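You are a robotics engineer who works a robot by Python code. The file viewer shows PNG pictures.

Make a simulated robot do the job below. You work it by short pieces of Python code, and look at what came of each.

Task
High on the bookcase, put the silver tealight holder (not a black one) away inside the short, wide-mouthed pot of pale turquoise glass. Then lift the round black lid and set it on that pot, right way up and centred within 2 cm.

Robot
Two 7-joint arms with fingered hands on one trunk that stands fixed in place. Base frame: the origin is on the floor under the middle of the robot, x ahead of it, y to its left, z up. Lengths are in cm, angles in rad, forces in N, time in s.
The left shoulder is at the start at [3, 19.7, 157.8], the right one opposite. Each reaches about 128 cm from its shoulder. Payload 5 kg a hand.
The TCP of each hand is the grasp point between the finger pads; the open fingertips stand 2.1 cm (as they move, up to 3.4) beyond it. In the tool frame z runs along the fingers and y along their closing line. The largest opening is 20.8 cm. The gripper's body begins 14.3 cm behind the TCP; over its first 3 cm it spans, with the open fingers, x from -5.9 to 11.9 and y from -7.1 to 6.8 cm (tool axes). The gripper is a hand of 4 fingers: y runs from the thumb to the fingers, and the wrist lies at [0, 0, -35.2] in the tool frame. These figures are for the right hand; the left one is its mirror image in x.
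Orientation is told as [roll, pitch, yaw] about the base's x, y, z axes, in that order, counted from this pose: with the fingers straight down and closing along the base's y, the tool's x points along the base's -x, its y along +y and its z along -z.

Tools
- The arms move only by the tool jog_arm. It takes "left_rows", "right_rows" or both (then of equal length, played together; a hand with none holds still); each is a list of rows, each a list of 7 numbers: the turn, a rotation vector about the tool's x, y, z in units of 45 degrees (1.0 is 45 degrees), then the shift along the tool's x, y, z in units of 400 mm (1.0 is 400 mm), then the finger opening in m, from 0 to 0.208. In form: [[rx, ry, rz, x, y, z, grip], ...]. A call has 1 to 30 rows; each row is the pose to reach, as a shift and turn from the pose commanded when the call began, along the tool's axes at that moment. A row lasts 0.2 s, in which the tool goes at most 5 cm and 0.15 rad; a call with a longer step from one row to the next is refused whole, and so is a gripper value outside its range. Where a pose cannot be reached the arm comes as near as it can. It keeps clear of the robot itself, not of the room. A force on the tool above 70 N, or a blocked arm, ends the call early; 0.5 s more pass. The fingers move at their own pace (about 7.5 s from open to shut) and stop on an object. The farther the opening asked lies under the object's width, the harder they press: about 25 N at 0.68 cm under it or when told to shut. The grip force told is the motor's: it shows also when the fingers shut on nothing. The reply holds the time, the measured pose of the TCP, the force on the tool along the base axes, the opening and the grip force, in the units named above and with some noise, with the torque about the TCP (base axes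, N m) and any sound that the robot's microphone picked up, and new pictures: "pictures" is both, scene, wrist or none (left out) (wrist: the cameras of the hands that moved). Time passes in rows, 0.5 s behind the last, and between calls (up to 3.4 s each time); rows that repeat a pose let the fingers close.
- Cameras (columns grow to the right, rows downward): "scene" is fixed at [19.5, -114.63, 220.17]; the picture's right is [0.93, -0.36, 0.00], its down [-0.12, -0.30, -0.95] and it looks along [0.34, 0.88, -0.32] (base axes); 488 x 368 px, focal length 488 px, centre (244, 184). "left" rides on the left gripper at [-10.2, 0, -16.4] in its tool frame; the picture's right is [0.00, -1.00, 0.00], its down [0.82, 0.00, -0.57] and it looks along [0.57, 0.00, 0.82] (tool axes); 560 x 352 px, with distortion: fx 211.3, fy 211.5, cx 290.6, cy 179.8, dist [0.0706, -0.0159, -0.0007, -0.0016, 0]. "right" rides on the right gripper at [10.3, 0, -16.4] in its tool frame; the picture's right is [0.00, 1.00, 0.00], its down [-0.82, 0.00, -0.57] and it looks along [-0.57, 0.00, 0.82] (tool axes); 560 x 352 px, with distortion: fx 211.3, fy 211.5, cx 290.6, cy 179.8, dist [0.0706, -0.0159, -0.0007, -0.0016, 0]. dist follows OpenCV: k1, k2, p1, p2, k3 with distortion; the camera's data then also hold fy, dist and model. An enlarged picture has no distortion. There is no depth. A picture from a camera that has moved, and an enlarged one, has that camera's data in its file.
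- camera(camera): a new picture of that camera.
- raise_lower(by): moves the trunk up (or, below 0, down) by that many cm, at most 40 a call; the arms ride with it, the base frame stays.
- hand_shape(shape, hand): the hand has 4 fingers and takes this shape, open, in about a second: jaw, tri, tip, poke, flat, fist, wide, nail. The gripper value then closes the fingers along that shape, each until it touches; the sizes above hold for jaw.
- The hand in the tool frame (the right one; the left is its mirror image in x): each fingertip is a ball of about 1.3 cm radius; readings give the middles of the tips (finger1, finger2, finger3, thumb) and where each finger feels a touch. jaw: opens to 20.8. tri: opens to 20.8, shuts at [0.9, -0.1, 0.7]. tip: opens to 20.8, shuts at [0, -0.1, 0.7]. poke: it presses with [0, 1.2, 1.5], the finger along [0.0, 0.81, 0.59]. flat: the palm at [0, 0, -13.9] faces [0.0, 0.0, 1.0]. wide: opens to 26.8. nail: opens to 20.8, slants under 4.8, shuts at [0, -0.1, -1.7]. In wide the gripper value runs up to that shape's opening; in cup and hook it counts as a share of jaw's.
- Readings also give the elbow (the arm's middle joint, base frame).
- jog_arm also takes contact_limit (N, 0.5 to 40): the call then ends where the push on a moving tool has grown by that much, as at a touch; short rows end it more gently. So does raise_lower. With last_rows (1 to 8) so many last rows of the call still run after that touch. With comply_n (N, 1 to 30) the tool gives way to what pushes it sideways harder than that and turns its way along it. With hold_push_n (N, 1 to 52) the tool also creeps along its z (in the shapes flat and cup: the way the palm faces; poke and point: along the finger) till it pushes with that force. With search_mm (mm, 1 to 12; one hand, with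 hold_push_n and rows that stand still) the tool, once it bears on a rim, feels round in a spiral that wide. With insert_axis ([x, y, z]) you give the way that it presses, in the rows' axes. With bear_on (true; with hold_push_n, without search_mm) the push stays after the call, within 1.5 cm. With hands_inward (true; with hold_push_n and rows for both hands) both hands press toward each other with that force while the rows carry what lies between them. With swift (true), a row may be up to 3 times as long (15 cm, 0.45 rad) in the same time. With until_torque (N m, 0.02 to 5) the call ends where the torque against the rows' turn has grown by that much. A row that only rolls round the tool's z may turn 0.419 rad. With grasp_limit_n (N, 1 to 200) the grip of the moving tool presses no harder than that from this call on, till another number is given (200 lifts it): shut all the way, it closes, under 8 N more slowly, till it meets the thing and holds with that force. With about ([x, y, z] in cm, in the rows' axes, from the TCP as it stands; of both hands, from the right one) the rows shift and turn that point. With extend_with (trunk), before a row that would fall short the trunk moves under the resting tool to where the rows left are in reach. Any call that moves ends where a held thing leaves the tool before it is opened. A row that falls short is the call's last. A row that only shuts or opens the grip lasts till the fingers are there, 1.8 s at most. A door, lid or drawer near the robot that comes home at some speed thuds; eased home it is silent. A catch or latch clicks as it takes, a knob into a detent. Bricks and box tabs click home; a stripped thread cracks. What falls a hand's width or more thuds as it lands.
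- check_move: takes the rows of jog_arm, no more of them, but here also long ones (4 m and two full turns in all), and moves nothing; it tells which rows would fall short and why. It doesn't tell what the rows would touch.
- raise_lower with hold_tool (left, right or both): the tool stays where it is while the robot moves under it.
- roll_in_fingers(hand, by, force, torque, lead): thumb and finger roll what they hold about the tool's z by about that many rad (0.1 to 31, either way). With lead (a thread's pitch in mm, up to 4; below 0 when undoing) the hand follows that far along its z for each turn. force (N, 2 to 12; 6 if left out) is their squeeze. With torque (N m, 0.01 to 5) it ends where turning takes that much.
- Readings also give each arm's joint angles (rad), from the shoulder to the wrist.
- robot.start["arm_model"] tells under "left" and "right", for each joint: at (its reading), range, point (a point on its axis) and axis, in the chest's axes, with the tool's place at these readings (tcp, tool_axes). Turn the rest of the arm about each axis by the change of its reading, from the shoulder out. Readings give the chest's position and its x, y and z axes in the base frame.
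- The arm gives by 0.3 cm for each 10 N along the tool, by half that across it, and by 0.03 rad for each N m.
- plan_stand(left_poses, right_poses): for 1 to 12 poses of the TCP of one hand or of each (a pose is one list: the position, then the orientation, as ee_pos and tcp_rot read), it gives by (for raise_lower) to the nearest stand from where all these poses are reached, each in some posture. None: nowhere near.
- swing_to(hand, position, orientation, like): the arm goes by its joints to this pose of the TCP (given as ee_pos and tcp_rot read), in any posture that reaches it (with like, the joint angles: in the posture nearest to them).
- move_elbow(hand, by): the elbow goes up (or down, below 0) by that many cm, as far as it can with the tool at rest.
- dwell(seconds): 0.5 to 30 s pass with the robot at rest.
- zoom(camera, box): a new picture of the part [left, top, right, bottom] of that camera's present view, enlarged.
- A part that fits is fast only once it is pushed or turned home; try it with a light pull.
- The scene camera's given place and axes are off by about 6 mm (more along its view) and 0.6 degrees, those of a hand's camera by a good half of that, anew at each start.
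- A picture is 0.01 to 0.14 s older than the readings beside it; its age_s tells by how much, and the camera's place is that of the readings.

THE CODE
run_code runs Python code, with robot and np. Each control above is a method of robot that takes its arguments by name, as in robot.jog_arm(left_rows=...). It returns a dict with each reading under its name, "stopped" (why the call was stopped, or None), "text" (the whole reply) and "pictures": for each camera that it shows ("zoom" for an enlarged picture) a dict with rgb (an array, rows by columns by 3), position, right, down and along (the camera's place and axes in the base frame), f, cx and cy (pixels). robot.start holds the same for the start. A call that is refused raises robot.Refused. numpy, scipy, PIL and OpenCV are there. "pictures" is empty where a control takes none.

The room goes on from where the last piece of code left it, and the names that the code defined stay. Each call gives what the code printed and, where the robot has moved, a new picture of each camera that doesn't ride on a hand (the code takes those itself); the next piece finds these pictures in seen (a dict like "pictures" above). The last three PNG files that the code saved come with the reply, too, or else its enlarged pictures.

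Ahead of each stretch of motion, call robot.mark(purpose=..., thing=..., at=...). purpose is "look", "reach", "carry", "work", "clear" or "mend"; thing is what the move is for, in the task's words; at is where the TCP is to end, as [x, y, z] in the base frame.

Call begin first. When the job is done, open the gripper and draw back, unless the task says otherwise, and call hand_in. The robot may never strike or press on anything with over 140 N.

Request:
begin()

```text
The code runs in /workdir/runs/start0.
t: 0.0
left_ee_pos: [40.75, 19.77, 176.23]
left_tcp_rot: [0.0, 0.002, -0.001]
left_force: [-0.4, -0.1, 0.8]
left_moment: [0.0, 0.0, -0.03]
left_grip_width: 20.76
left_gripper_force: 0.0
left_shape: jaw
left_fingertips: [[-3.73, 11.68, 0.85], [-0.03, 11.62, 0.81], [3.65, 11.74, 0.85], [-0.1, -12.1, 0.56]]
left_joint angles: [-0.161, -0.152, 0.257, 1.751, -0.284, 1.676, 1.972]
left_elbow: [-0.09, 35.79, 202.83]
right_ee_pos: [55.65, -19.59, 145.48]
right_tcp_rot: [0.001, 0.001, 0.0]
right_force: [1.0, 0.6, 0.2]
right_moment: [-0.01, 0.0, 0.02]
right_grip_width: 20.78
right_gripper_force: 0.0
right_shape: jaw
right_fingertips: [[3.7, 11.64, 1.02], [0.01, 11.62, 0.9], [-3.7, 11.66, 0.89], [-0.01, -11.88, 0.6]]
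right_joint angles: [-0.042, 0.239, 0.126, 1.995, -0.445, 1.016, -1.15]
right_elbow: [18.52, -33.95, 200.89]
trunk travel left (down, up): [-43.0, 6.0]
chest position: [0.41, 0.11, 157.52]
chest axes: [[1.0, 0.0, -0.0025], [0.0, 1.0, -0.0001], [0.0025, 0.0001, 1.0]]
at 0 s; pictures: scene
```

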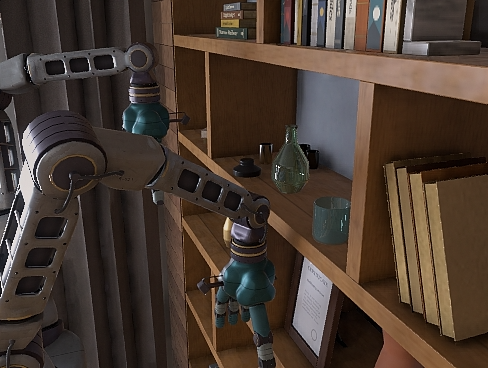

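```python
from PIL import Image
import json
print({k:(v if k not in('pictures',) else list(v.keys())) for k,v in robot.start.items() if k!='text'})
def save(p,name,scale=1):
    im=Image.fromarray(np.asarray(p['rgb']).astype(np.uint8))
    if scale!=1: im=im.resize((int(im.width*scale),int(im.height*scale)),Image.LANCZOS)
    im.save(name)
z=robot.zoom(camera='scene',box=[220,110,370,260]); Z1=z['pictures']['zoom']; print({k:v for k,v in Z1.items() if k!='rgb'},Z1['rgb'].shape); save(Z1,'z1.png')
L0=robot.camera(camera='left')['pictures']['left'];save(L0,'l0.png',2)
R0=robot.camera(camera='right')['pictures']['right'];save(R0,'r0.png',2)
print({k:v for k,v in L0.items() if k!='rgb'})
print({k:v for k,v in R0.items() if k!='rgb'})
```

```text
{'stopped': None, 't': 0.0, 'left_ee_pos': [40.75, 19.77, 176.23], 'left_tcp_rot': [0.0, 0.002, -0.001], 'left_force': [-0.4, -0.1, 0.8], 'left_moment': [0.0, 0.0, -0.03], 'left_grip_width': 20.76, 'left_gripper_force': 0.0, 'left_shape': 'jaw', 'left_fingertips': [[-3.73, 11.68, 0.85], [-0.03, 11.62, 0.81], [3.65, 11.74, 0.85], [-0.1, -12.1, 0.56]], 'left_joint angles': [-0.161, -0.152, 0.257, 1.751, -0.284, 1.676, 1.972], 'left_elbow': [-0.09, 35.79, 202.83], 'right_ee_pos': [55.65, -19.59, 145.48], 'right_tcp_rot': [0.001, 0.001, 0.0], 'right_force': [1.0, 0.6, 0.2], 'right_moment': [-0.01, 0.0, 0.02], 'right_grip_width': 20.78, 'right_gripper_force': 0.0, 'right_shape': 'jaw', 'right_fingertips': [[3.7, 11.64, 1.02], [0.01, 11.62, 0.9], [-3.7, 11.66, 0.89], [-0.01, -11.88, 0.6]], 'right_joint angles': [-0.042, 0.239, 0.126, 1.995, -0.445, 1.016, -1.15], 'right_elbow': [18.52, -33.95, 200.89], 'trunk travel left (down, up)': [-43.0, 6.0], 'chest position': [0.41, 0.11, 157.52], 'chest axes': [[1.0, 0.0, -0.0025], [0.0, 1.0, -0.0001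], [0.0025, 0.0001, 1.0]], 'pictures': ['scene', 'right', 'left'], 'arm_model': {'left': {'at': [-0.16074, -0.15097, 0.25639, 1.75144, -0.28379, 1.67499, 1.97205], 'range': [[-2.25147, 2.25147], [-1.46608, 2.05949], [-2.56563, 2.56563], [0.03491, 2.56563], [-2.86234, 2.86234], [-2.00713, 2.00713], [-3.00197, 3.00197]], 'point': [[2.65, 13.57, -16.54], [2.61, 19.67, 0.18], [0.45, 24.86, 13.39], [-0.71, 35.55, 45.39], [12.28, 31.33, 51.03], [39.76, 19.66, 54.25], [39.79, 19.66, 47.25]], 'axis': [[-0.0023, 0.3428, 0.9394], [0.1609, 0.9273, -0.338], [0.1508, -0.3615, -0.9201], [0.403, 0.8724, -0.2767], [-0.9151, 0.3886, -0.1074], [0.3907, 0.9205, 0.0017], [-0.0039, -0.0002, 1.0]], 'slides': [False, False, False, False, False, False, False], 'tcp': [39.9, 19.67, 19.04], 'tool_axes': [[-1.0, 0.0001, -0.0039], [0.0001, 1.0, 0.0002], [0.0039, 0.0002, -1.0]]}, 'right': {'at': [-0.04154, 0.23876, 0.12479, 1.99491, -0.44576, 1.01508, -1.14947], 'range': [[-2.25147, 2.25147], [-1.46608, 2.05949], [-2.56563, 2.56563], [0.03491, 2.56563], [-2.86234, 2.86234], [-2.00713, 2.00713], [-3.00197, 3.00197]], 'point': [[2.65, -13.6, -16.54], [2.61, -19.71, 0.18], [5.97, -24.36, 13.33], [17.94, -34.2, 43.33], [31.54, -30.14, 39.23], [54.88, -19.71, 23.48], [54.91, -19.71, 16.48]], 'axis': [[0.0023, 0.343, -0.9393], [-0.0424, 0.9385, 0.3426], [0.234, -0.324, 0.9167], [-0.163, 0.9164, 0.3656], [0.7772, 0.3475, -0.5246], [-0.4091, 0.9125, -0.0016], [0.0039, 0.0, -1.0]], 'slides': [False, False, False, False, False, False, False], 'tcp': [55.02, -19.71, -11.73], 'tool_axes': [[-1.0, -0.0001, -0.0039], [-0.0001, 1.0, 0.0], [0.0039, 0.0, -1.0]]}}}
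{'position': array([  19.5 , -114.63,  220.17]), 'right': array([ 0.9321, -0.3623,  0.    ]), 'down': array([-0.1162, -0.299 , -0.9471]), 'along': array([ 0.3431,  0.8828, -0.3208]), 'f': 1196.4, 'cx': 118.9, 'cy': 181.5, 'age_s': 0.096} (368, 488, 3)
{'position': array([ 51.11,  19.84, 192.71]), 'right': array([ 3.6e-03, -1.0e+00, -1.0e-04]), 'down': array([-0.8193, -0.0029,  0.5733]), 'along': array([-0.5734, -0.0021, -0.8193]), 'f': 211.3, 'cx': 290.6, 'cy': 179.8, 'fy': 211.5, 'dist': array([ 0.0706, -0.0159, -0.0007, -0.0016,  0.    ]), 'model': 'radial', 'age_s': 0.049}
{'position': array([ 45.47, -19.61, 161.82]), 'right': array([0.0045, 1.    , 0.0013]), 'down': array([ 0.8207, -0.0044,  0.5714]), 'along': array([ 0.5714, -0.0014, -0.8207]), 'f': 211.3, 'cx': 290.6, 'cy': 179.8, 'fy': 211.5, 'dist': array([ 0.0706, -0.0159, -0.0007, -0.0016,  0.    ]), 'model': 'radial', 'age_s': 0.044}
at 0 s; pictures: z1.png, l0.png, r0.png
```

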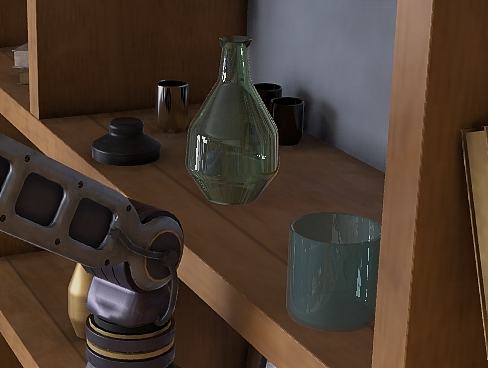

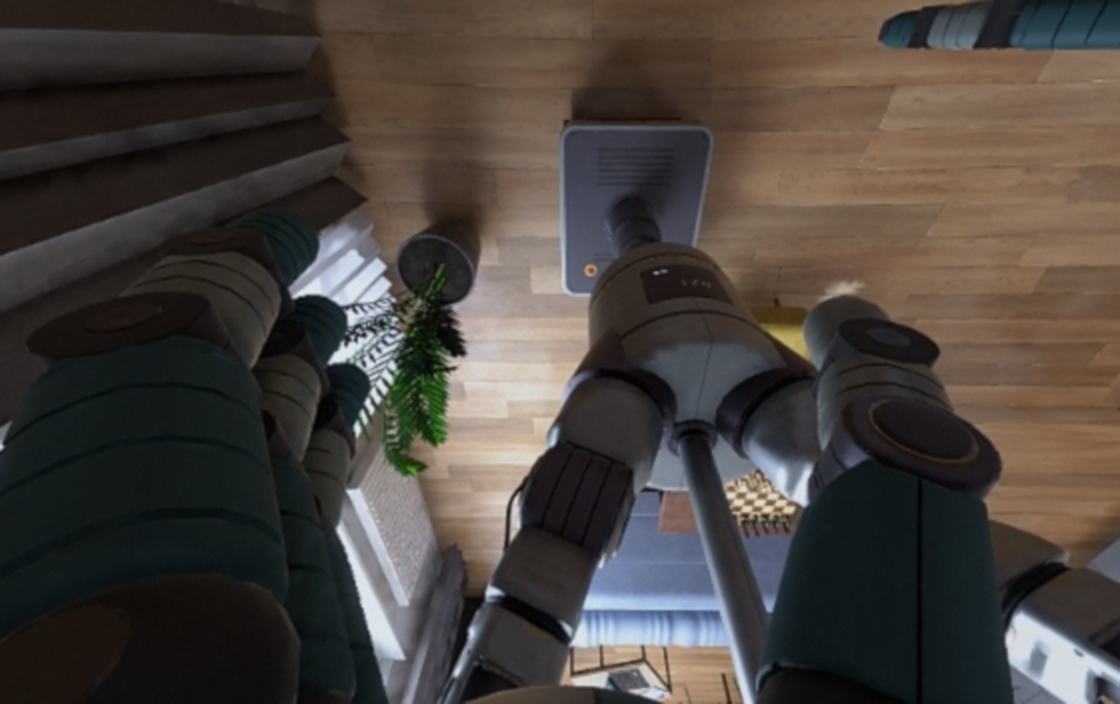

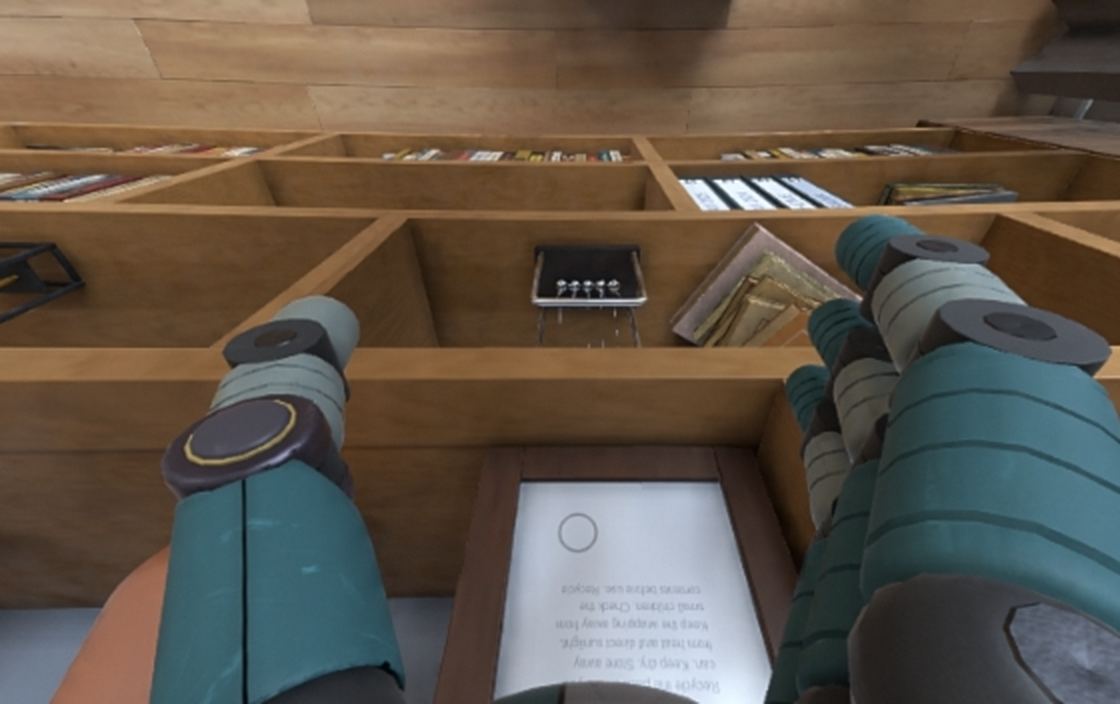

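```python
S0=robot.start['pictures']['scene']
print({k:v for k,v in S0.items() if k!='rgb'})
save(S0,'s0.png',3)
Z2=robot.zoom(camera='scene',box=[225,130,305,190])['pictures']['zoom'];save(Z2,'z2.png',2.5)
Z3=robot.zoom(camera='scene',box=[290,188,370,248])['pictures']['zoom'];save(Z3,'z3.png',2.5)
for Z in (Z2,Z3): print({k:v for k,v in Z.items() if k!='rgb'},Z['rgb'].shape)
```

```text
{'position': array([  19.5 , -114.63,  220.17]), 'right': array([ 0.9321, -0.3623,  0.    ]), 'down': array([-0.1162, -0.299 , -0.9471]), 'along': array([ 0.3431,  0.8828, -0.3208]), 'f': 487.6, 'cx': 244.0, 'cy': 184.0, 'age_s': 0.096}
{'position': array([  19.5 , -114.63,  220.17]), 'right': array([ 0.9321, -0.3623,  0.    ]), 'down': array([-0.1162, -0.299 , -0.9471]), 'along': array([ 0.3431,  0.8828, -0.3208]), 'f': 2974.6, 'cx': 115.9, 'cy': 330.4, 'age_s': 0.096} (368, 488, 3)
{'position': array([  19.5 , -114.63,  220.17]), 'right': array([ 0.9321, -0.3623,  0.    ]), 'down': array([-0.1162, -0.299 , -0.9471]), 'along': array([ 0.3431,  0.8828, -0.3208]), 'f': 2974.6, 'cx': -280.6, 'cy': -23.4, 'age_s': 0.096} (368, 488, 3)
at 0 s; pictures: s0.png, z2.png, z3.png
```

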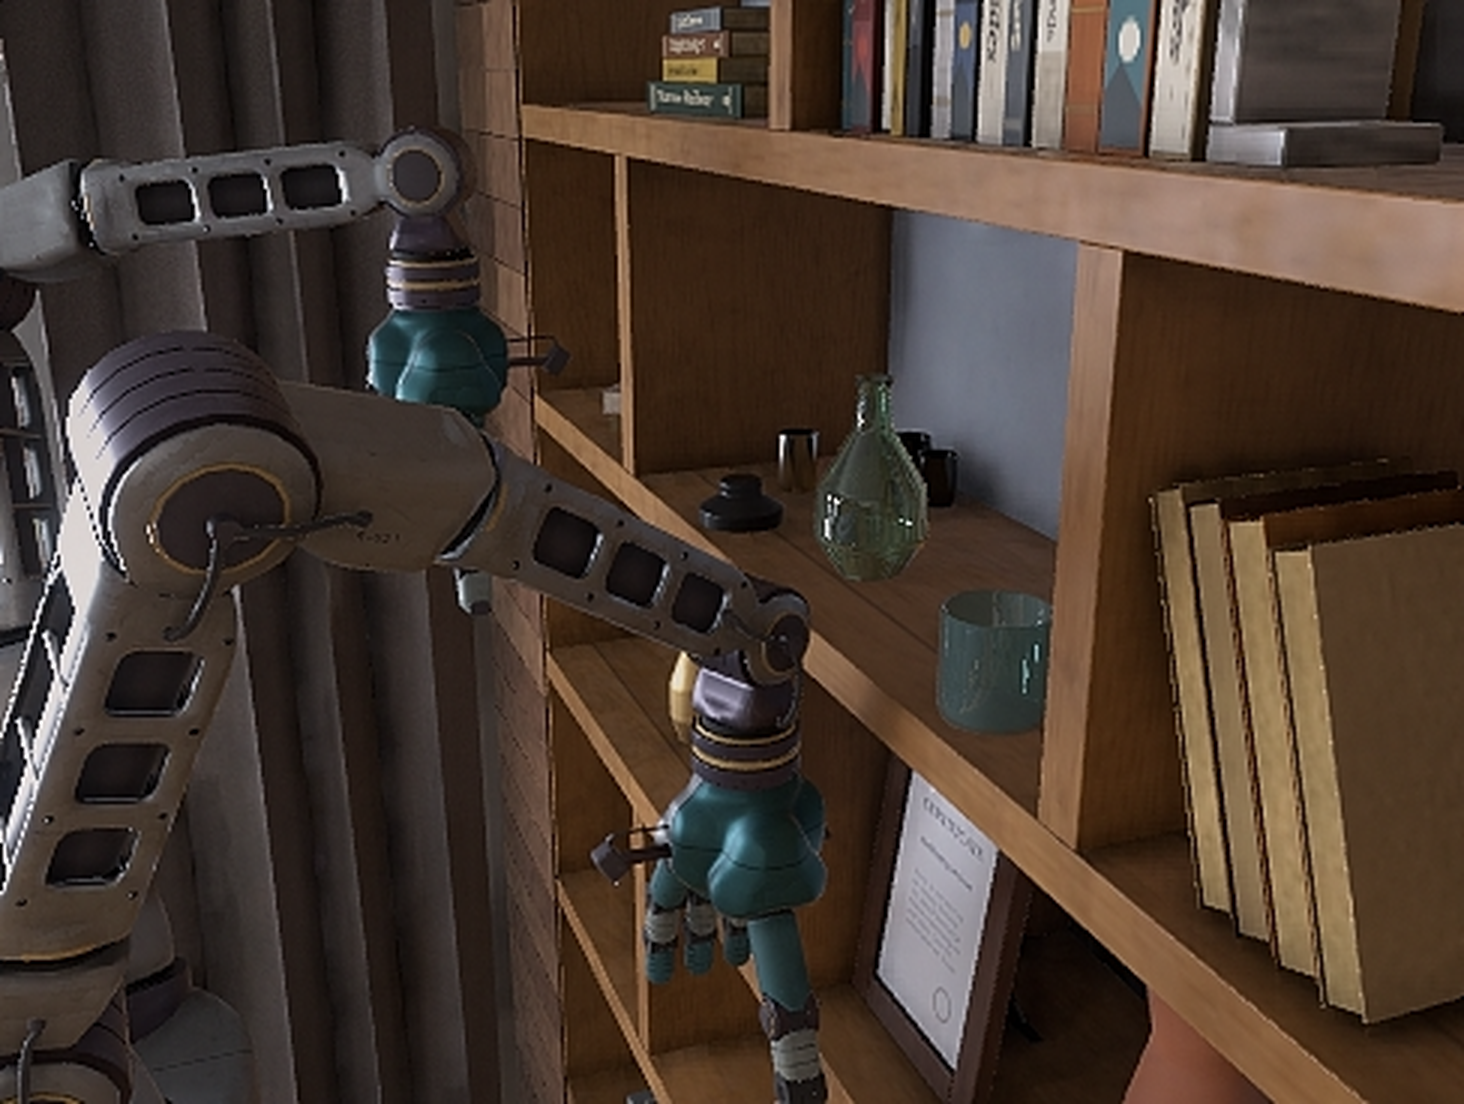

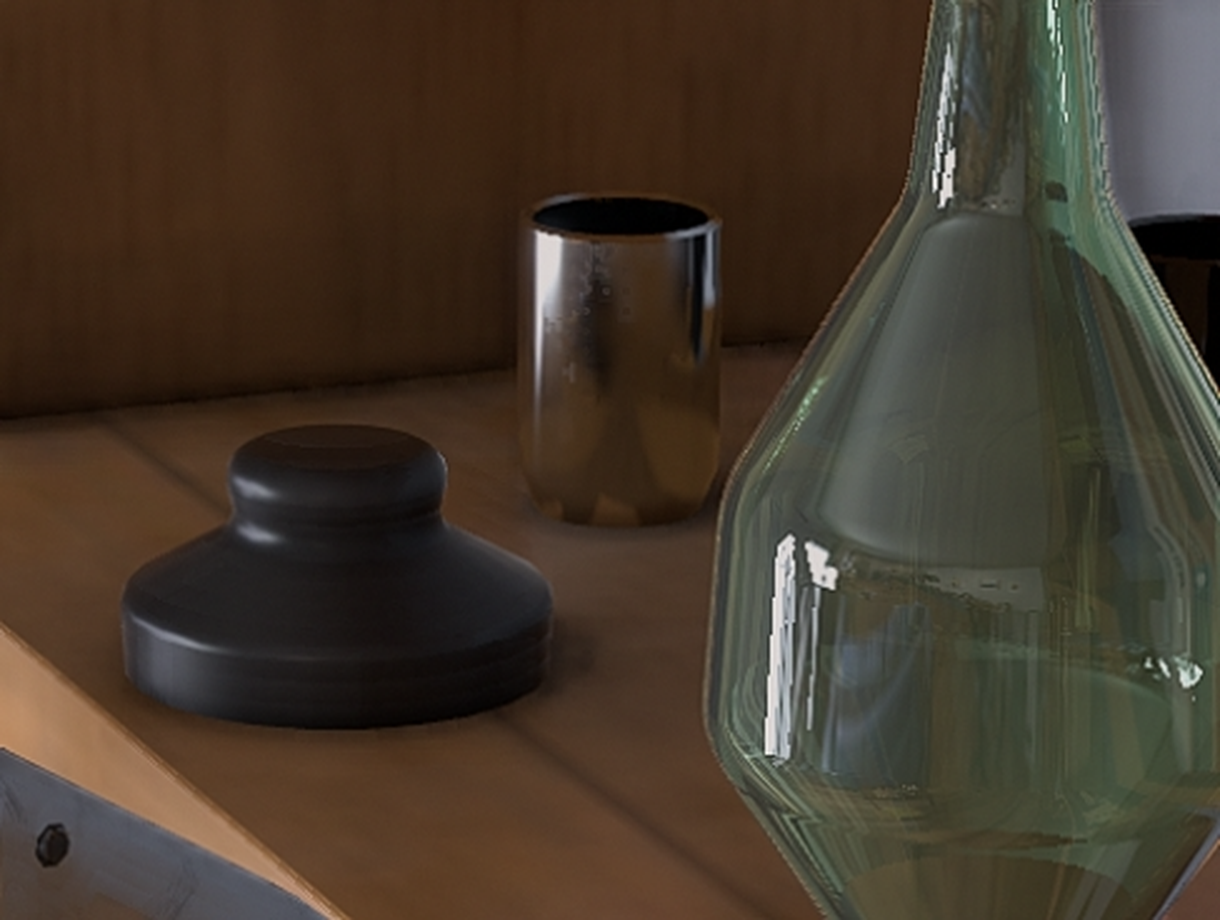

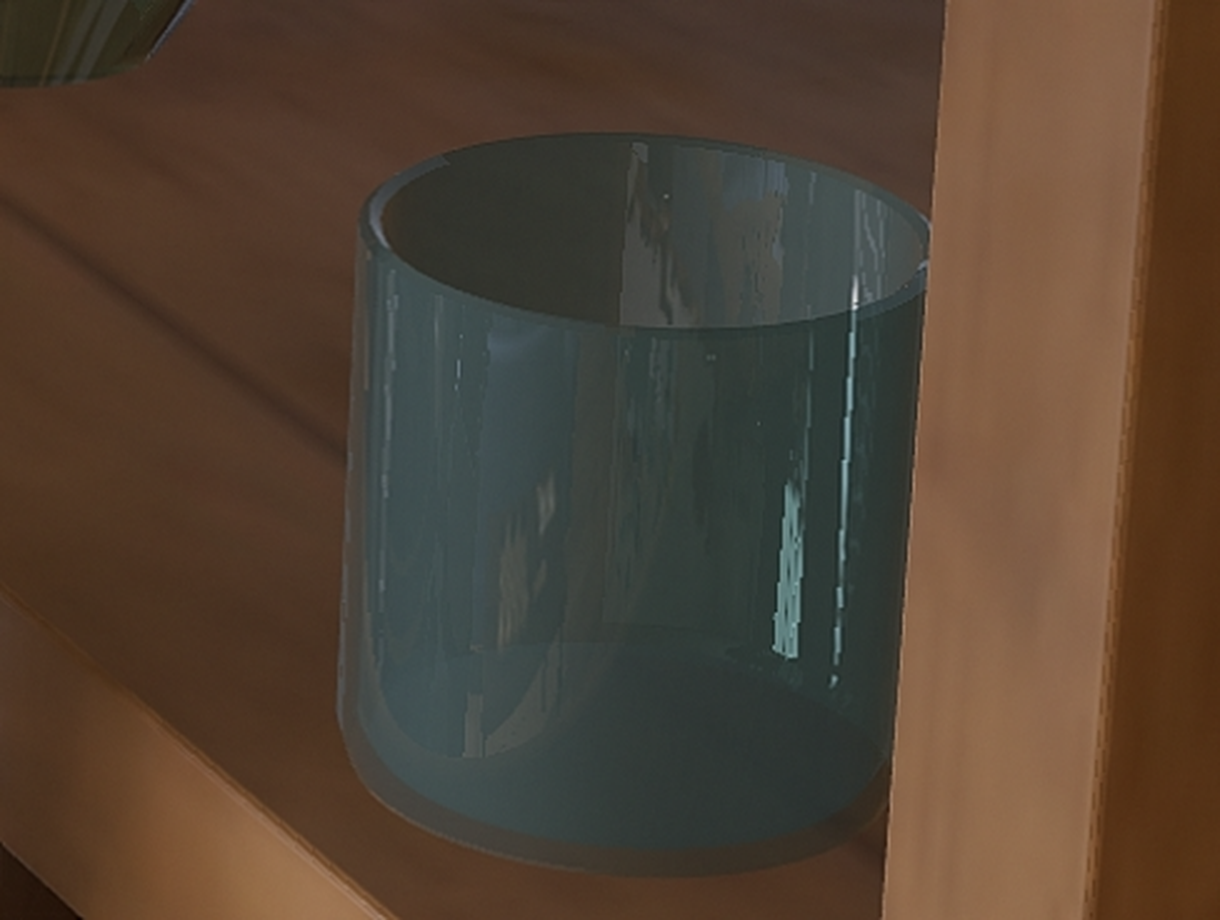

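```python
import cv2
from scipy.spatial.transform import Rotation as Rot
np.set_printoptions(precision=2,suppress=True)
def ray(p,u,v):
    if 'dist' in p and p.get('dist') is not None:
        K=np.array([[p['f'],0,p['cx']],[0,p['fy'],p['cy']],[0,0,1]])
        x,y=cv2.undistortPoints(np.array([[[u,v]]],float),K,np.array(p['dist'],float))[0,0]
    else:
        x=(u-p['cx'])/p['f'];y=(v-p['cy'])/p['f']
    d=x*np.array(p['right'])+y*np.array(p['down'])+np.array(p['along'])
    return np.array(p['position'],float),d/np.linalg.norm(d)
def proj(p,P):
    P=np.atleast_2d(np.array(P,float))-p['position']
    c=np.stack([P@p['right'],P@p['down'],P@p['along']],1)
    if 'dist' in p and p.get('dist') is not None:
        K=np.array([[p['f'],0,p['cx']],[0,p['fy'],p['cy']],[0,0,1]])
        return cv2.projectPoints(c,np.zeros(3),np.zeros(3),K,np.array(p['dist'],float))[0][:,0]
    return np.stack([p['cx']+p['f']*c[:,0]/c[:,2],p['cy']+p['f']*c[:,1]/c[:,2]],1)
def tri(*rays):
    A=np.zeros((3,3));b=np.zeros(3)
    for o,d in rays:
        M=np.eye(3)-np.outer(d,d);A+=M;b+=M@o
    P=np.linalg.solve(A,b)
    return P,[round(float(np.linalg.norm(np.cross(P-o,d))),2) for o,d in rays]
def hit(r,ax,val):
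    o,d=r;return o+d*(val-o[ax])/d[ax]
print(tri(ray(R0,578/2,532/2),ray(S0,941/3,1005/3)))
print(tri(ray(R0,521/2,482/2),ray(S0,952/3,1068/3)))
print(tri(ray(R0,720/2,481/2),ray(S0,876/3,975/3)))
Z4=robot.zoom(camera='scene',box=[170,240,340,368])['pictures']['zoom'];save(Z4,'z4.png',2.5)
Z5=robot.zoom(camera='scene',box=[160,20,360,170])['pictures']['zoom'];save(Z5,'z5.png',2.5)
Z6=robot.zoom(camera='right',box=[280,40,560,220])['pictures']['zoom'];save(Z6,'z6.png',2.5)
```

```text
(array([ 75.96, -20.02, 141.68]), [0.18, 0.18])
(array([ 74.43, -24.7 , 138.5 ]), [0.2, 0.2])
(array([ 76.15,  -7.37, 136.53]), [0.2, 0.2])
at 0 s; pictures: z4.png, z5.png, z6.png
```

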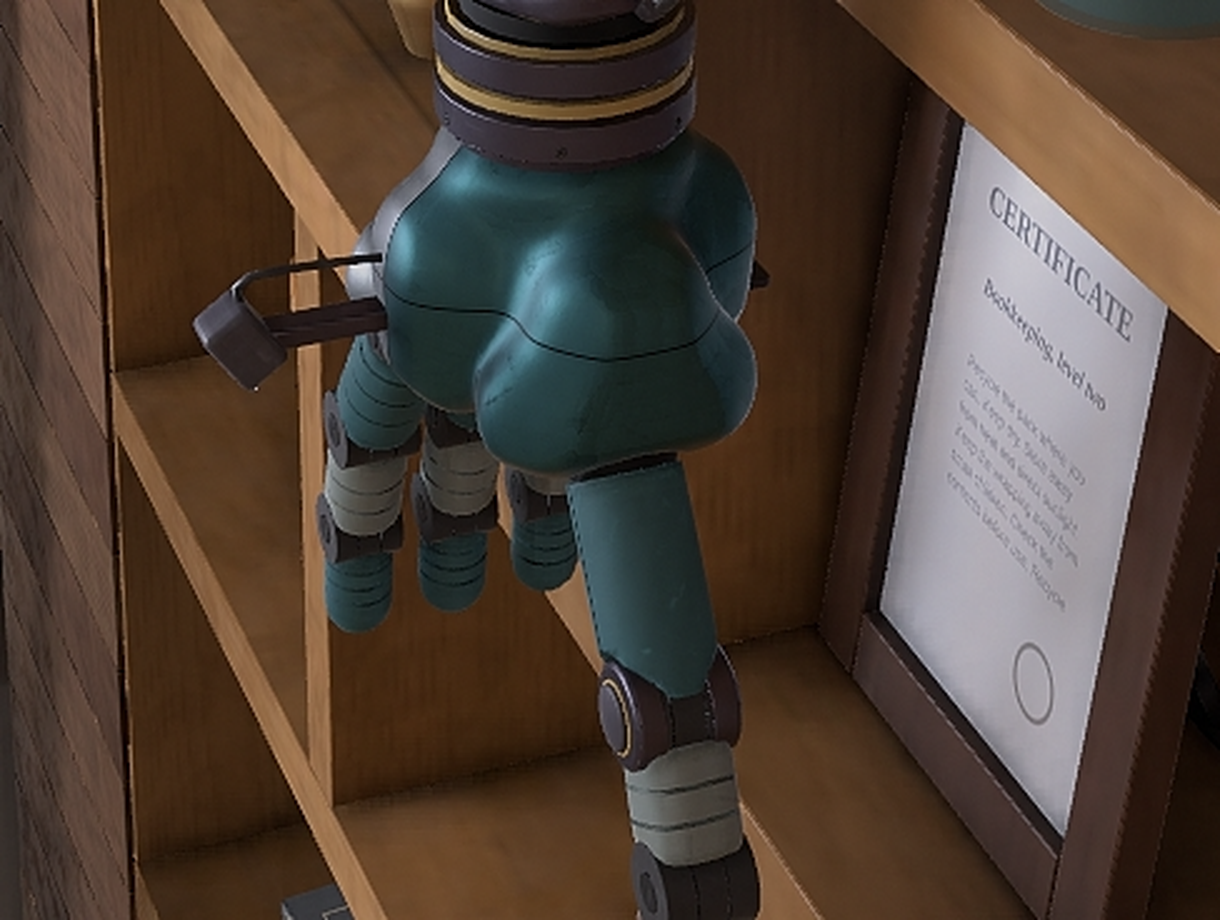

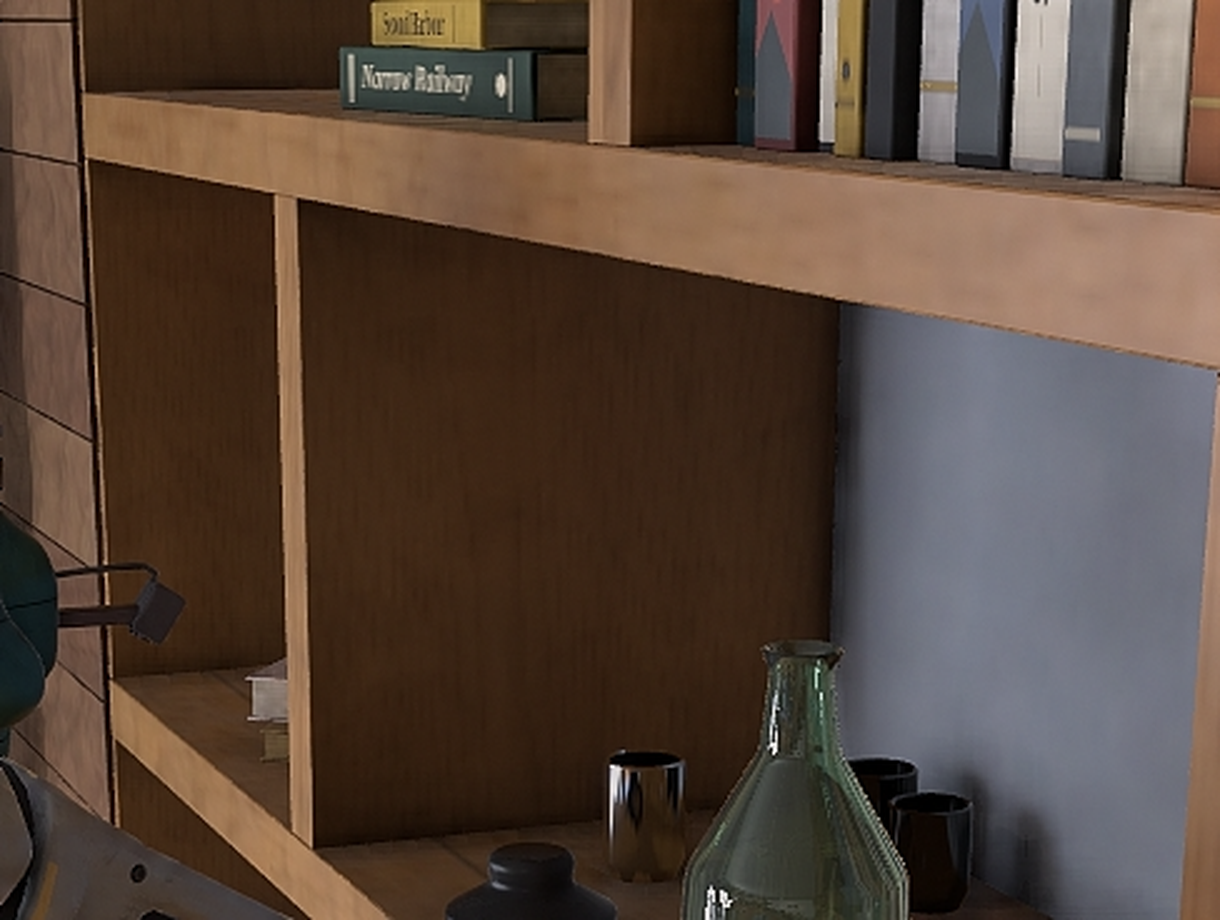

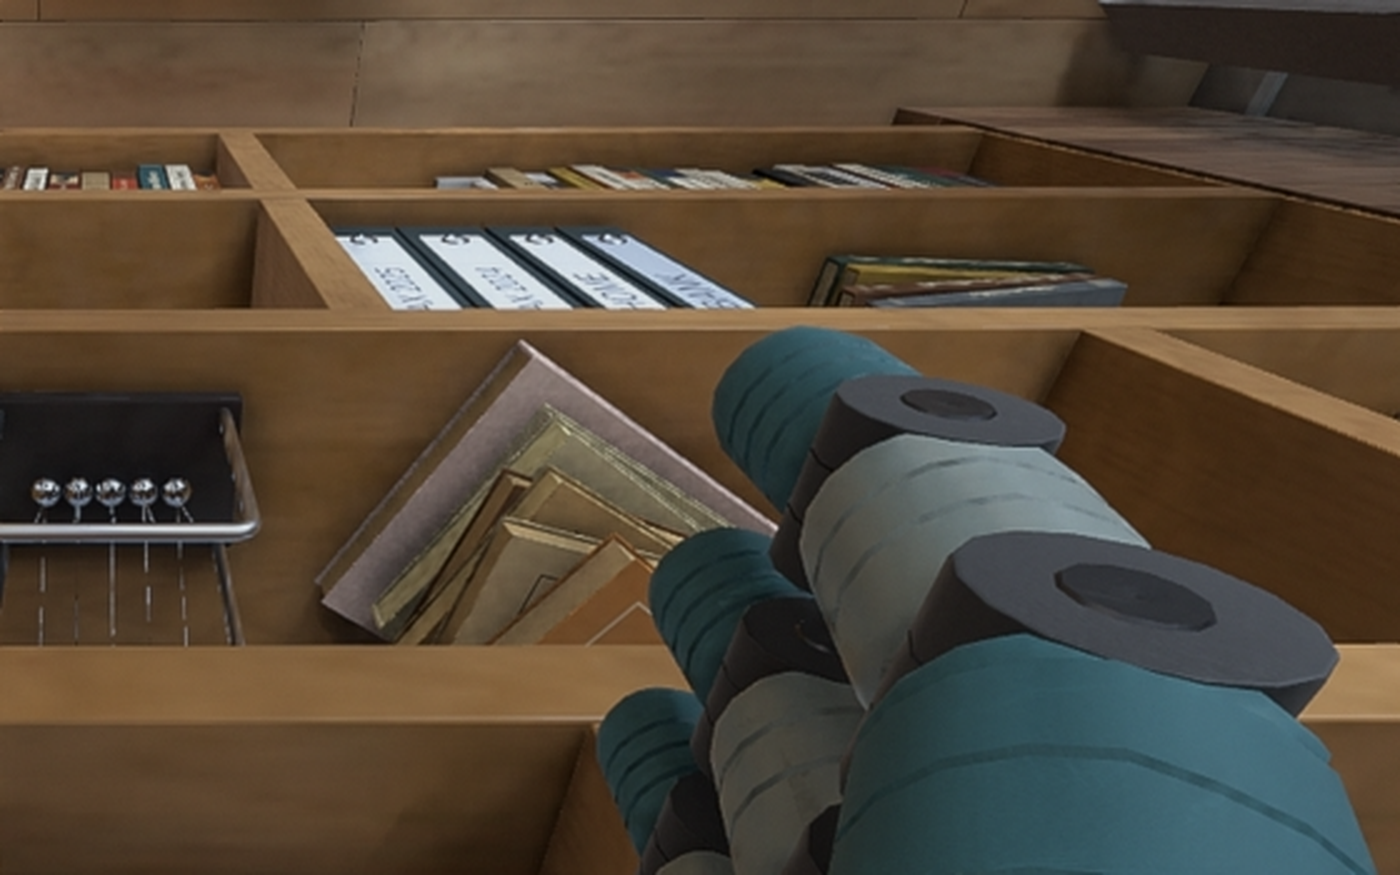

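```python
def r2(p,u,v,s=2.5): return ray(p,u/s-0.5+0.5,v/s)
print(tri(ray(R0,578/2,532/2),r2(Z4,1033,683)))
print(tri(ray(R0,521/2,482/2),r2(Z4,1063,838)))
print(tri(ray(R0,720/2,481/2),r2(Z4,878,610)))
print('divider foot',tri(r2(Z6,1085,331),r2(Z4,333,805)))
# edge of certificate shelf: line along y
def line_y(ra,rb):
    (o1,d1),(o2,d2)=ra,rb
    t=np.linalg.solve(np.array([[d1[0],-d2[0]],[d1[2],-d2[2]]]),np.array([o2[0]-o1[0],o2[2]-o1[2]]))
    return o1+t[0]*d1,o2+t[1]*d2
print('cert shelf edge',line_y(r2(Z6,300,722),r2(Z4,822,918)),line_y(r2(Z6,300,722),r2(Z4,190,0)))
print('cradle shelf edge',line_y(r2(Z6,300,331),r2(Z4,386,918)),line_y(r2(Z6,300,331),r2(Z4,114,374)))
# check hand: fingertips
def Rm(rpy): return Rot.from_euler('xyz',rpy).as_matrix()@np.diag([-1,1,-1])
st=robot.start
T=np.array(st['right_ee_pos'])+np.array(st['right_fingertips'])@Rm(st['right_tcp_rot']).T
print(proj(Z4,T)*2.5)
print(proj(R0,T)*2)
```

```text
(array([ 76.04, -20.02, 141.65]), [0.16, 0.16])
(array([ 74.65, -24.74, 138.3 ]), [0.19, 0.19])
(array([ 76.27,  -7.31, 136.48]), [0.16, 0.16])
divider foot (array([69.26, 49.  , 88.09]), [1.36, 1.36])
cert shelf edge (array([ 69.16, -12.11, 130.86]), array([ 69.16, -17.1 , 130.86])) (array([ 69.4 , -12.03, 130.55]), array([ 69.4 ,  69.93, 130.55]))
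cradle shelf edge (array([ 58.15, -11.49, 119.71]), array([ 58.15,   1.77, 119.71])) (array([ 56.68, -12.43, 124.57]), array([ 56.68,  40.33, 124.57]))
[[304.04 572.23]
 [398.36 548.96]
 [490.89 527.68]
 [644.76 943.96]]
[[864.02 246.63]
 [833.42 325.92]
 [809.52 388.76]
 [321.25 331.56]]
at 0 s; pictures: none, as the robot has not moved
```

```python
Za=robot.zoom(camera='scene',box=[195,270,275,330])['pictures']['zoom'];save(Za,'za.png',2.5)
Zb=robot.zoom(camera='scene',box=[120,160,200,220])['pictures']['zoom'];save(Zb,'zb.png',2.5)
Zc=robot.zoom(camera='scene',box=[100,30,220,140])['pictures']['zoom'];save(Zc,'zc.png',2.5)
TL=np.array(st['left_ee_pos'])+np.array(st['left_fingertips'])@Rm(st['left_tcp_rot']).T
print(proj(Za,T)*2.5,proj(Za,R0['position'])*2.5)
print(proj(Zb,TL)*2.5)
WL=np.array(st['left_ee_pos'])+Rm(st['left_tcp_rot'])@[0,0,-35.2]
print(proj(Zc,[WL,L0['position']])*2.5)
```

```text
[[ 264.96  758.06]
 [ 465.38  708.63]
 [ 662.01  663.4 ]
 [ 988.99 1547.99]] [[ 65.76 280.47]]
[[440.42 165.19]
 [258.23 183.23]
 [ 72.81 202.8 ]
 [489.3  546.38]]
[[399.66 198.9 ]
 [744.94 761.19]]
at 0 s; pictures: za.png, zb.png, zc.png
```

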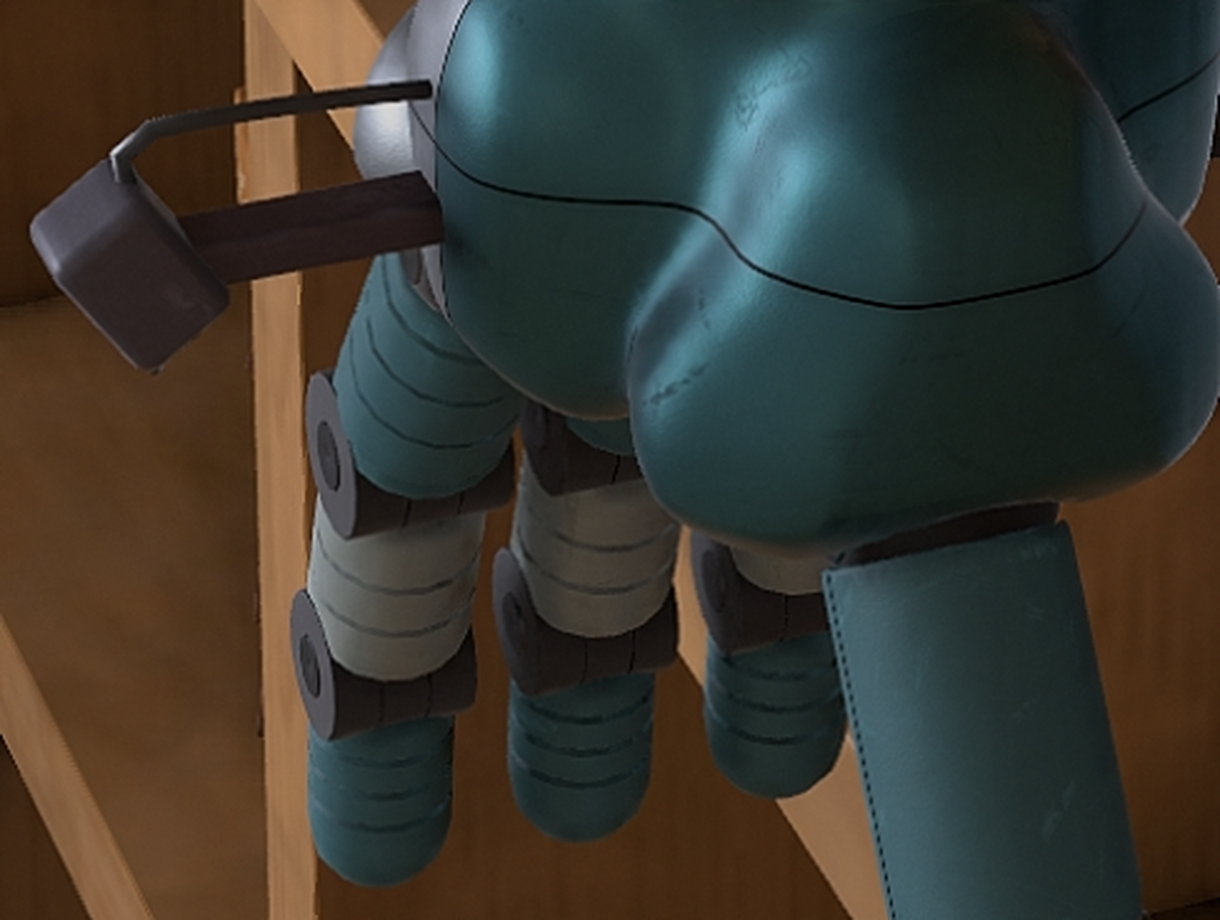

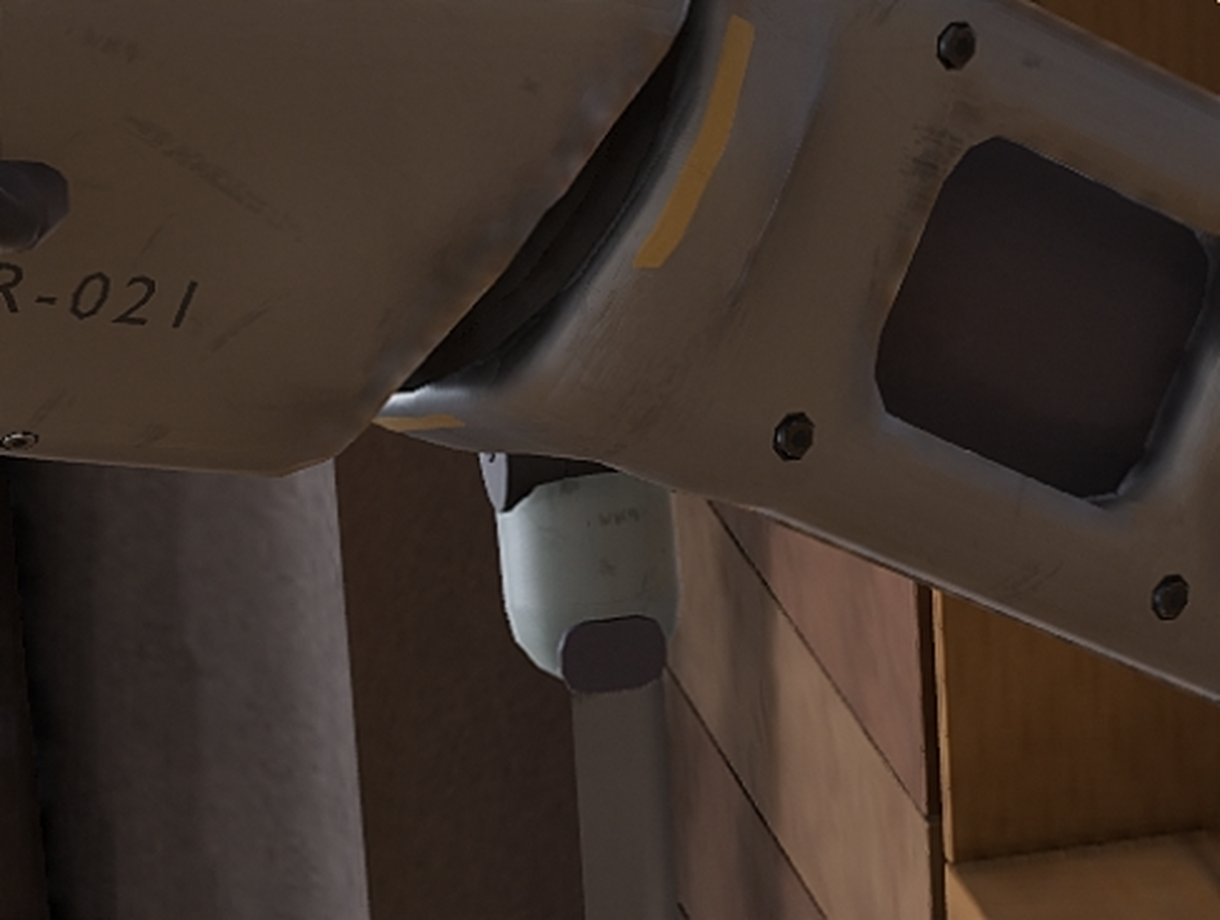

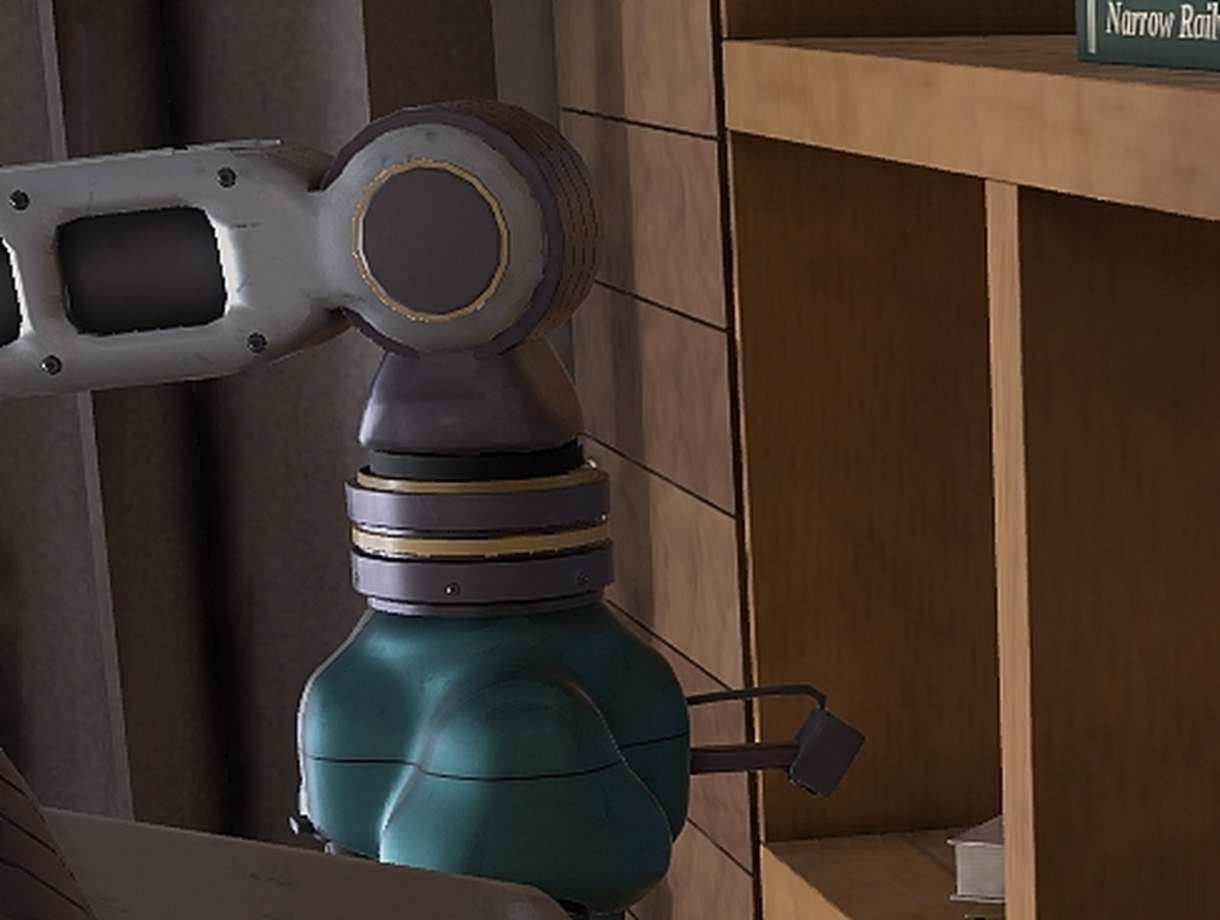

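```python
from scipy.optimize import least_squares
def corr(p,x):
    R=Rot.from_rotvec(x[:3]).as_matrix();q=dict(p)
    for k in('right','down','along'): q[k]=R@np.array(p[k])
    q['position']=np.array(p['position'])+x[3:6]
    return q
obs=[(Za,T[0],(380,815)),(Za,T[1],(579,771)),(Za,T[2],(775,727)),(Za,R0['position'],(185,338)),(Zb,TL[3],(595,600)),(Zc,WL,(462,226)),(Zc,L0['position'],(803,785))]
def res(x):
    r=[]
    for p,P,uv in obs:
        r+=list((proj(corr(p,x),P)[0]-np.array(uv)/2.5)/p['f']/0.0012)
    return np.r_[r,x[:3]/0.01,x[3:]/0.6]
sol=least_squares(res,np.zeros(6));XS=sol.x;print(XS*[57.3,57.3,57.3,1,1,1],sol.fun)
def rs(p,u,v,s=2.5): return ray(corr(p,XS),u/s,v/s)
print(tri(ray(R0,578/2,532/2),rs(Z4,1033,683)))
print(tri(ray(R0,521/2,482/2),rs(Z4,1063,838)))
print(tri(ray(R0,720/2,481/2),rs(Z4,878,610)))
print('divider foot',tri(r2(Z6,1085,331),rs(Z4,333,805)))
print('cert shelf edge',line_y(r2(Z6,300,722),rs(Z4,822,918)),line_y(r2(Z6,300,722),rs(Z4,190,0)))
```

```text
[ 0.39  0.12  0.58 -0.31  0.66 -0.04] [-0.27  0.29 -0.04 -0.33  0.1  -0.47 -0.35  0.11  0.49 -0.32 -0.33  0.14
  0.26  0.54  0.69  0.22  1.02 -0.51  1.11 -0.07]
(array([ 73.58, -19.95, 143.4 ]), [0.04, 0.04])
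(array([ 72.43, -24.36, 140.06]), [0.15, 0.15])
(array([ 73.07,  -8.57, 139.26]), [0.02, 0.02])
divider foot (array([65.41, 41.28, 96.66]), [0.08, 0.08])
cert shelf edge (array([ 64.94, -13.45, 136.38]), array([ 64.94, -20.87, 136.38])) (array([ 63.36, -13.95, 138.44]), array([ 63.36,  57.52, 138.44]))
at 0 s; pictures: none, as the robot has not moved
```

```python
# params: scene corr(6), right corr(6), X0, yaw, z_target, z_upbot, z_uptop, z_cert, z_cradle, yL, yR, yR2, ydiv
lines_s={'zt':[(Z5,113,680,2.5),(Z5,315,848,2.5),(Z2,0,625,2.5),(Z2,348,918,2.5),(Z3,392,918,2.5),(Z3,150,708,2.5),(S0,1078,850,3)],
 'zub':[(Z5,88,158,2.5),(Z5,275,195,2.5),(Z5,840,301,2.5),(Z5,1218,370,2.5),(S0,1463,312,3)],
 'zut':[(Z5,86,94,2.5),(Z5,590,143,2.5),(Z5,1218,214,2.5)],
 'zc':[(Z4,190,0,2.5),(Z4,822,918,2.5),(Z4,745,808,2.5)],
 'zn':[(Z4,114,374,2.5),(Z4,333,805,2.5),(Z4,386,918,2.5)],
 'yL':[(Z5,298,199,2.5),(Z5,315,848,2.5)],
 'yR':[(Z3,947,0,2.5),(Z3,884,918,2.5),(Z5,1218,372,2.5)],
 'yR2':[(Z3,1160,0,2.5),(Z3,1090,918,2.5)],
 'yd':[(Z4,333,805,2.5),(Z4,317,250,2.5)],
 'ye':[(Z4,114,374,2.5),(Z5,113,680,2.5),(Z5,86,94,2.5)]}
lines_r={'zc':[(Z6,0,722,2.5),(Z6,590,722,2.5),(Z6,1398,718,2.5),(R0,0,381,2),(R0,400,381,2)],
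 'zn':[(Z6,0,331,2.5),(Z6,1085,331,2.5),(R0,408,219,2)],
 'yd':[(Z6,1085,331,2.5),(Z6,1398,460,2.5)]}
names=list(lines_s)
pts=[((R0,578,532,2),(Z4,1033,683,2.5)),((R0,521,482,2),(Z4,1063,838,2.5)),((R0,720,481,2),(Z4,878,610,2.5))]
def front(r,X0,yaw):
    o,d=r;n=np.array([np.cos(yaw),np.sin(yaw),0]);t=(X0*n[0]-o@n)/(d@n);return o+t*d
def res2(x):
    r=list(res(x[:6]))+list(x[6:9]/0.006)+list(x[9:12]/0.35)
    X0,yaw=x[12:14];val=dict(zip(names,x[14:]))
    ey=np.array([-np.sin(yaw),np.cos(yaw),0])
    for L,xc,sg in((lines_s,x[:6],0.0007),(lines_r,x[6:12],0.003)):
        for k,os in L.items():
            for p,u,v,s in os:
                o,d=ray(corr(p,xc),u/s,v/s)
                if k[0]=='z': P=np.array([X0,0,val[k]]);e=ey
                else: P=np.array([X0,0,0])+ey*val[k];e=np.array([0,0,1.])
                n=np.cross(P-o,e);n/=np.linalg.norm(n);r.append(d@n/sg)
    Ps=[]
    for a,b in pts:
        ra=ray(corr(a[0],x[6:12]),a[1]/a[3],a[2]/a[3]);rb=ray(corr(b[0],x[:6]),b[1]/b[3],b[2]/b[3])
        n=np.cross(ra[1],rb[1]);n/=np.linalg.norm(n);r.append((ra[0]-rb[0])@n/0.15);Ps.append(tri(ra,rb)[0])
    r.append((Ps[1][2]-Ps[2][2])/0.2)
    return np.array(r)
x0=np.r_[XS,np.zeros(6),65,0,172,208,212,135,97,35,-40,-44,41,80]
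s2=least_squares(res2,x0);print(s2.x[:12]*np.tile([57.3]*3+[1]*3,2),s2.x[12],s2.x[13]*57.3,dict(zip(names,s2.x[14:].round(2))));print(s2.fun)
cov=np.linalg.inv(s2.jac.T@s2.jac);print(np.sqrt(np.diag(cov)))
XS=s2.x[:6];XR=s2.x[6:12];zt=s2.x[14]
```

```text
[ 0.32  0.09  0.5  -0.52  0.78  0.1  -0.03  0.11  0.09  0.4  -0.19 -0.09] 63.99538625621701 0.05085441743530247 {'zt': np.float64(176.96), 'zub': np.float64(211.32), 'zut': np.float64(215.3), 'zc': np.float64(137.93), 'zn': np.float64(100.77), 'yL': np.float64(35.65), 'yR': np.float64(-46.72), 'yR2': np.float64(-50.7), 'yd': np.float64(35.93), 'ye': np.float64(82.12)}
[-0.27  0.29 -0.06 -0.33  0.06 -0.48 -0.07  0.28  0.54 -0.29 -0.23  0.04
  0.28  0.49  0.56  0.16  0.87 -0.86  1.3   0.17 -0.08  0.32  0.26  1.13
 -0.54 -0.27  0.86  1.76 -0.34 -0.24 -1.81 -0.99  1.47  0.24 -0.63 -0.73
  0.06  0.58  0.12  1.52 -1.09 -1.57  0.7   0.04  0.27  0.39 -1.05 -0.11
  0.12 -0.09  0.21 -0.1  -0.31  0.32  0.32 -0.38 -0.36  0.06  0.25 -0.49
  0.15 -0.12 -0.38  0.97 -0.01  0.94  0.13 -0.5   0.57  0.58 -1.47  0.19
  3.36]
[0.   0.   0.   0.35 0.24 0.16 0.   0.   0.   0.24 0.31 0.23 0.4  0.
 0.38 0.13 0.13 0.68 1.15 1.37 0.6  0.57 1.39 1.87]
at 0 s; pictures: none, as the robot has not moved
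```

```python
def circ_fit(p,uvs,z=None,s=2.5,c=None,r=None):
    P=np.array([hit(rs(p,u,v,s),2,z) for u,v in uvs])
    f=lambda x:np.hypot(P[:,0]-x[0],P[:,1]-x[1])-x[2]
    q=least_squares(f,[*P[:,:2].mean(0),4]);return q.x,q.fun
print('lid base',circ_fit(Z2,[(124,665),(160,700),(240,722),(335,729),(430,722),(510,700),(551,665)],zt))
print('pot base',circ_fit(Z3,[(365,790),(450,845),(560,872),(660,878),(780,865),(860,835)],zt))
def onaxis(p,u,v,c,s=2.5):
    o,d=rs(p,u,v,s);t=((np.array(c[:2])-o[:2])@d[:2])/(d[:2]@d[:2]);P=o+t*d;return P,np.linalg.norm(P[:2]-c[:2])
print('holder front base',hit(rs(Z2,620,528),2,zt))
Z7=robot.zoom(camera='scene',box=[250,118,350,198])['pictures']['zoom'];save(Z7,'z7.png',2.5)
```

```text
lid base (array([69.26, 16.73,  4.18]), array([ 0.  , -0.03,  0.02,  0.03,  0.  , -0.06,  0.03]))
pot base (array([ 69.09, -32.47,   3.72]), array([-0.03,  0.04,  0.02, -0.03, -0.03,  0.03]))
holder front base [ 78.23  23.54 176.96]
at 0 s; pictures: z7.png
```

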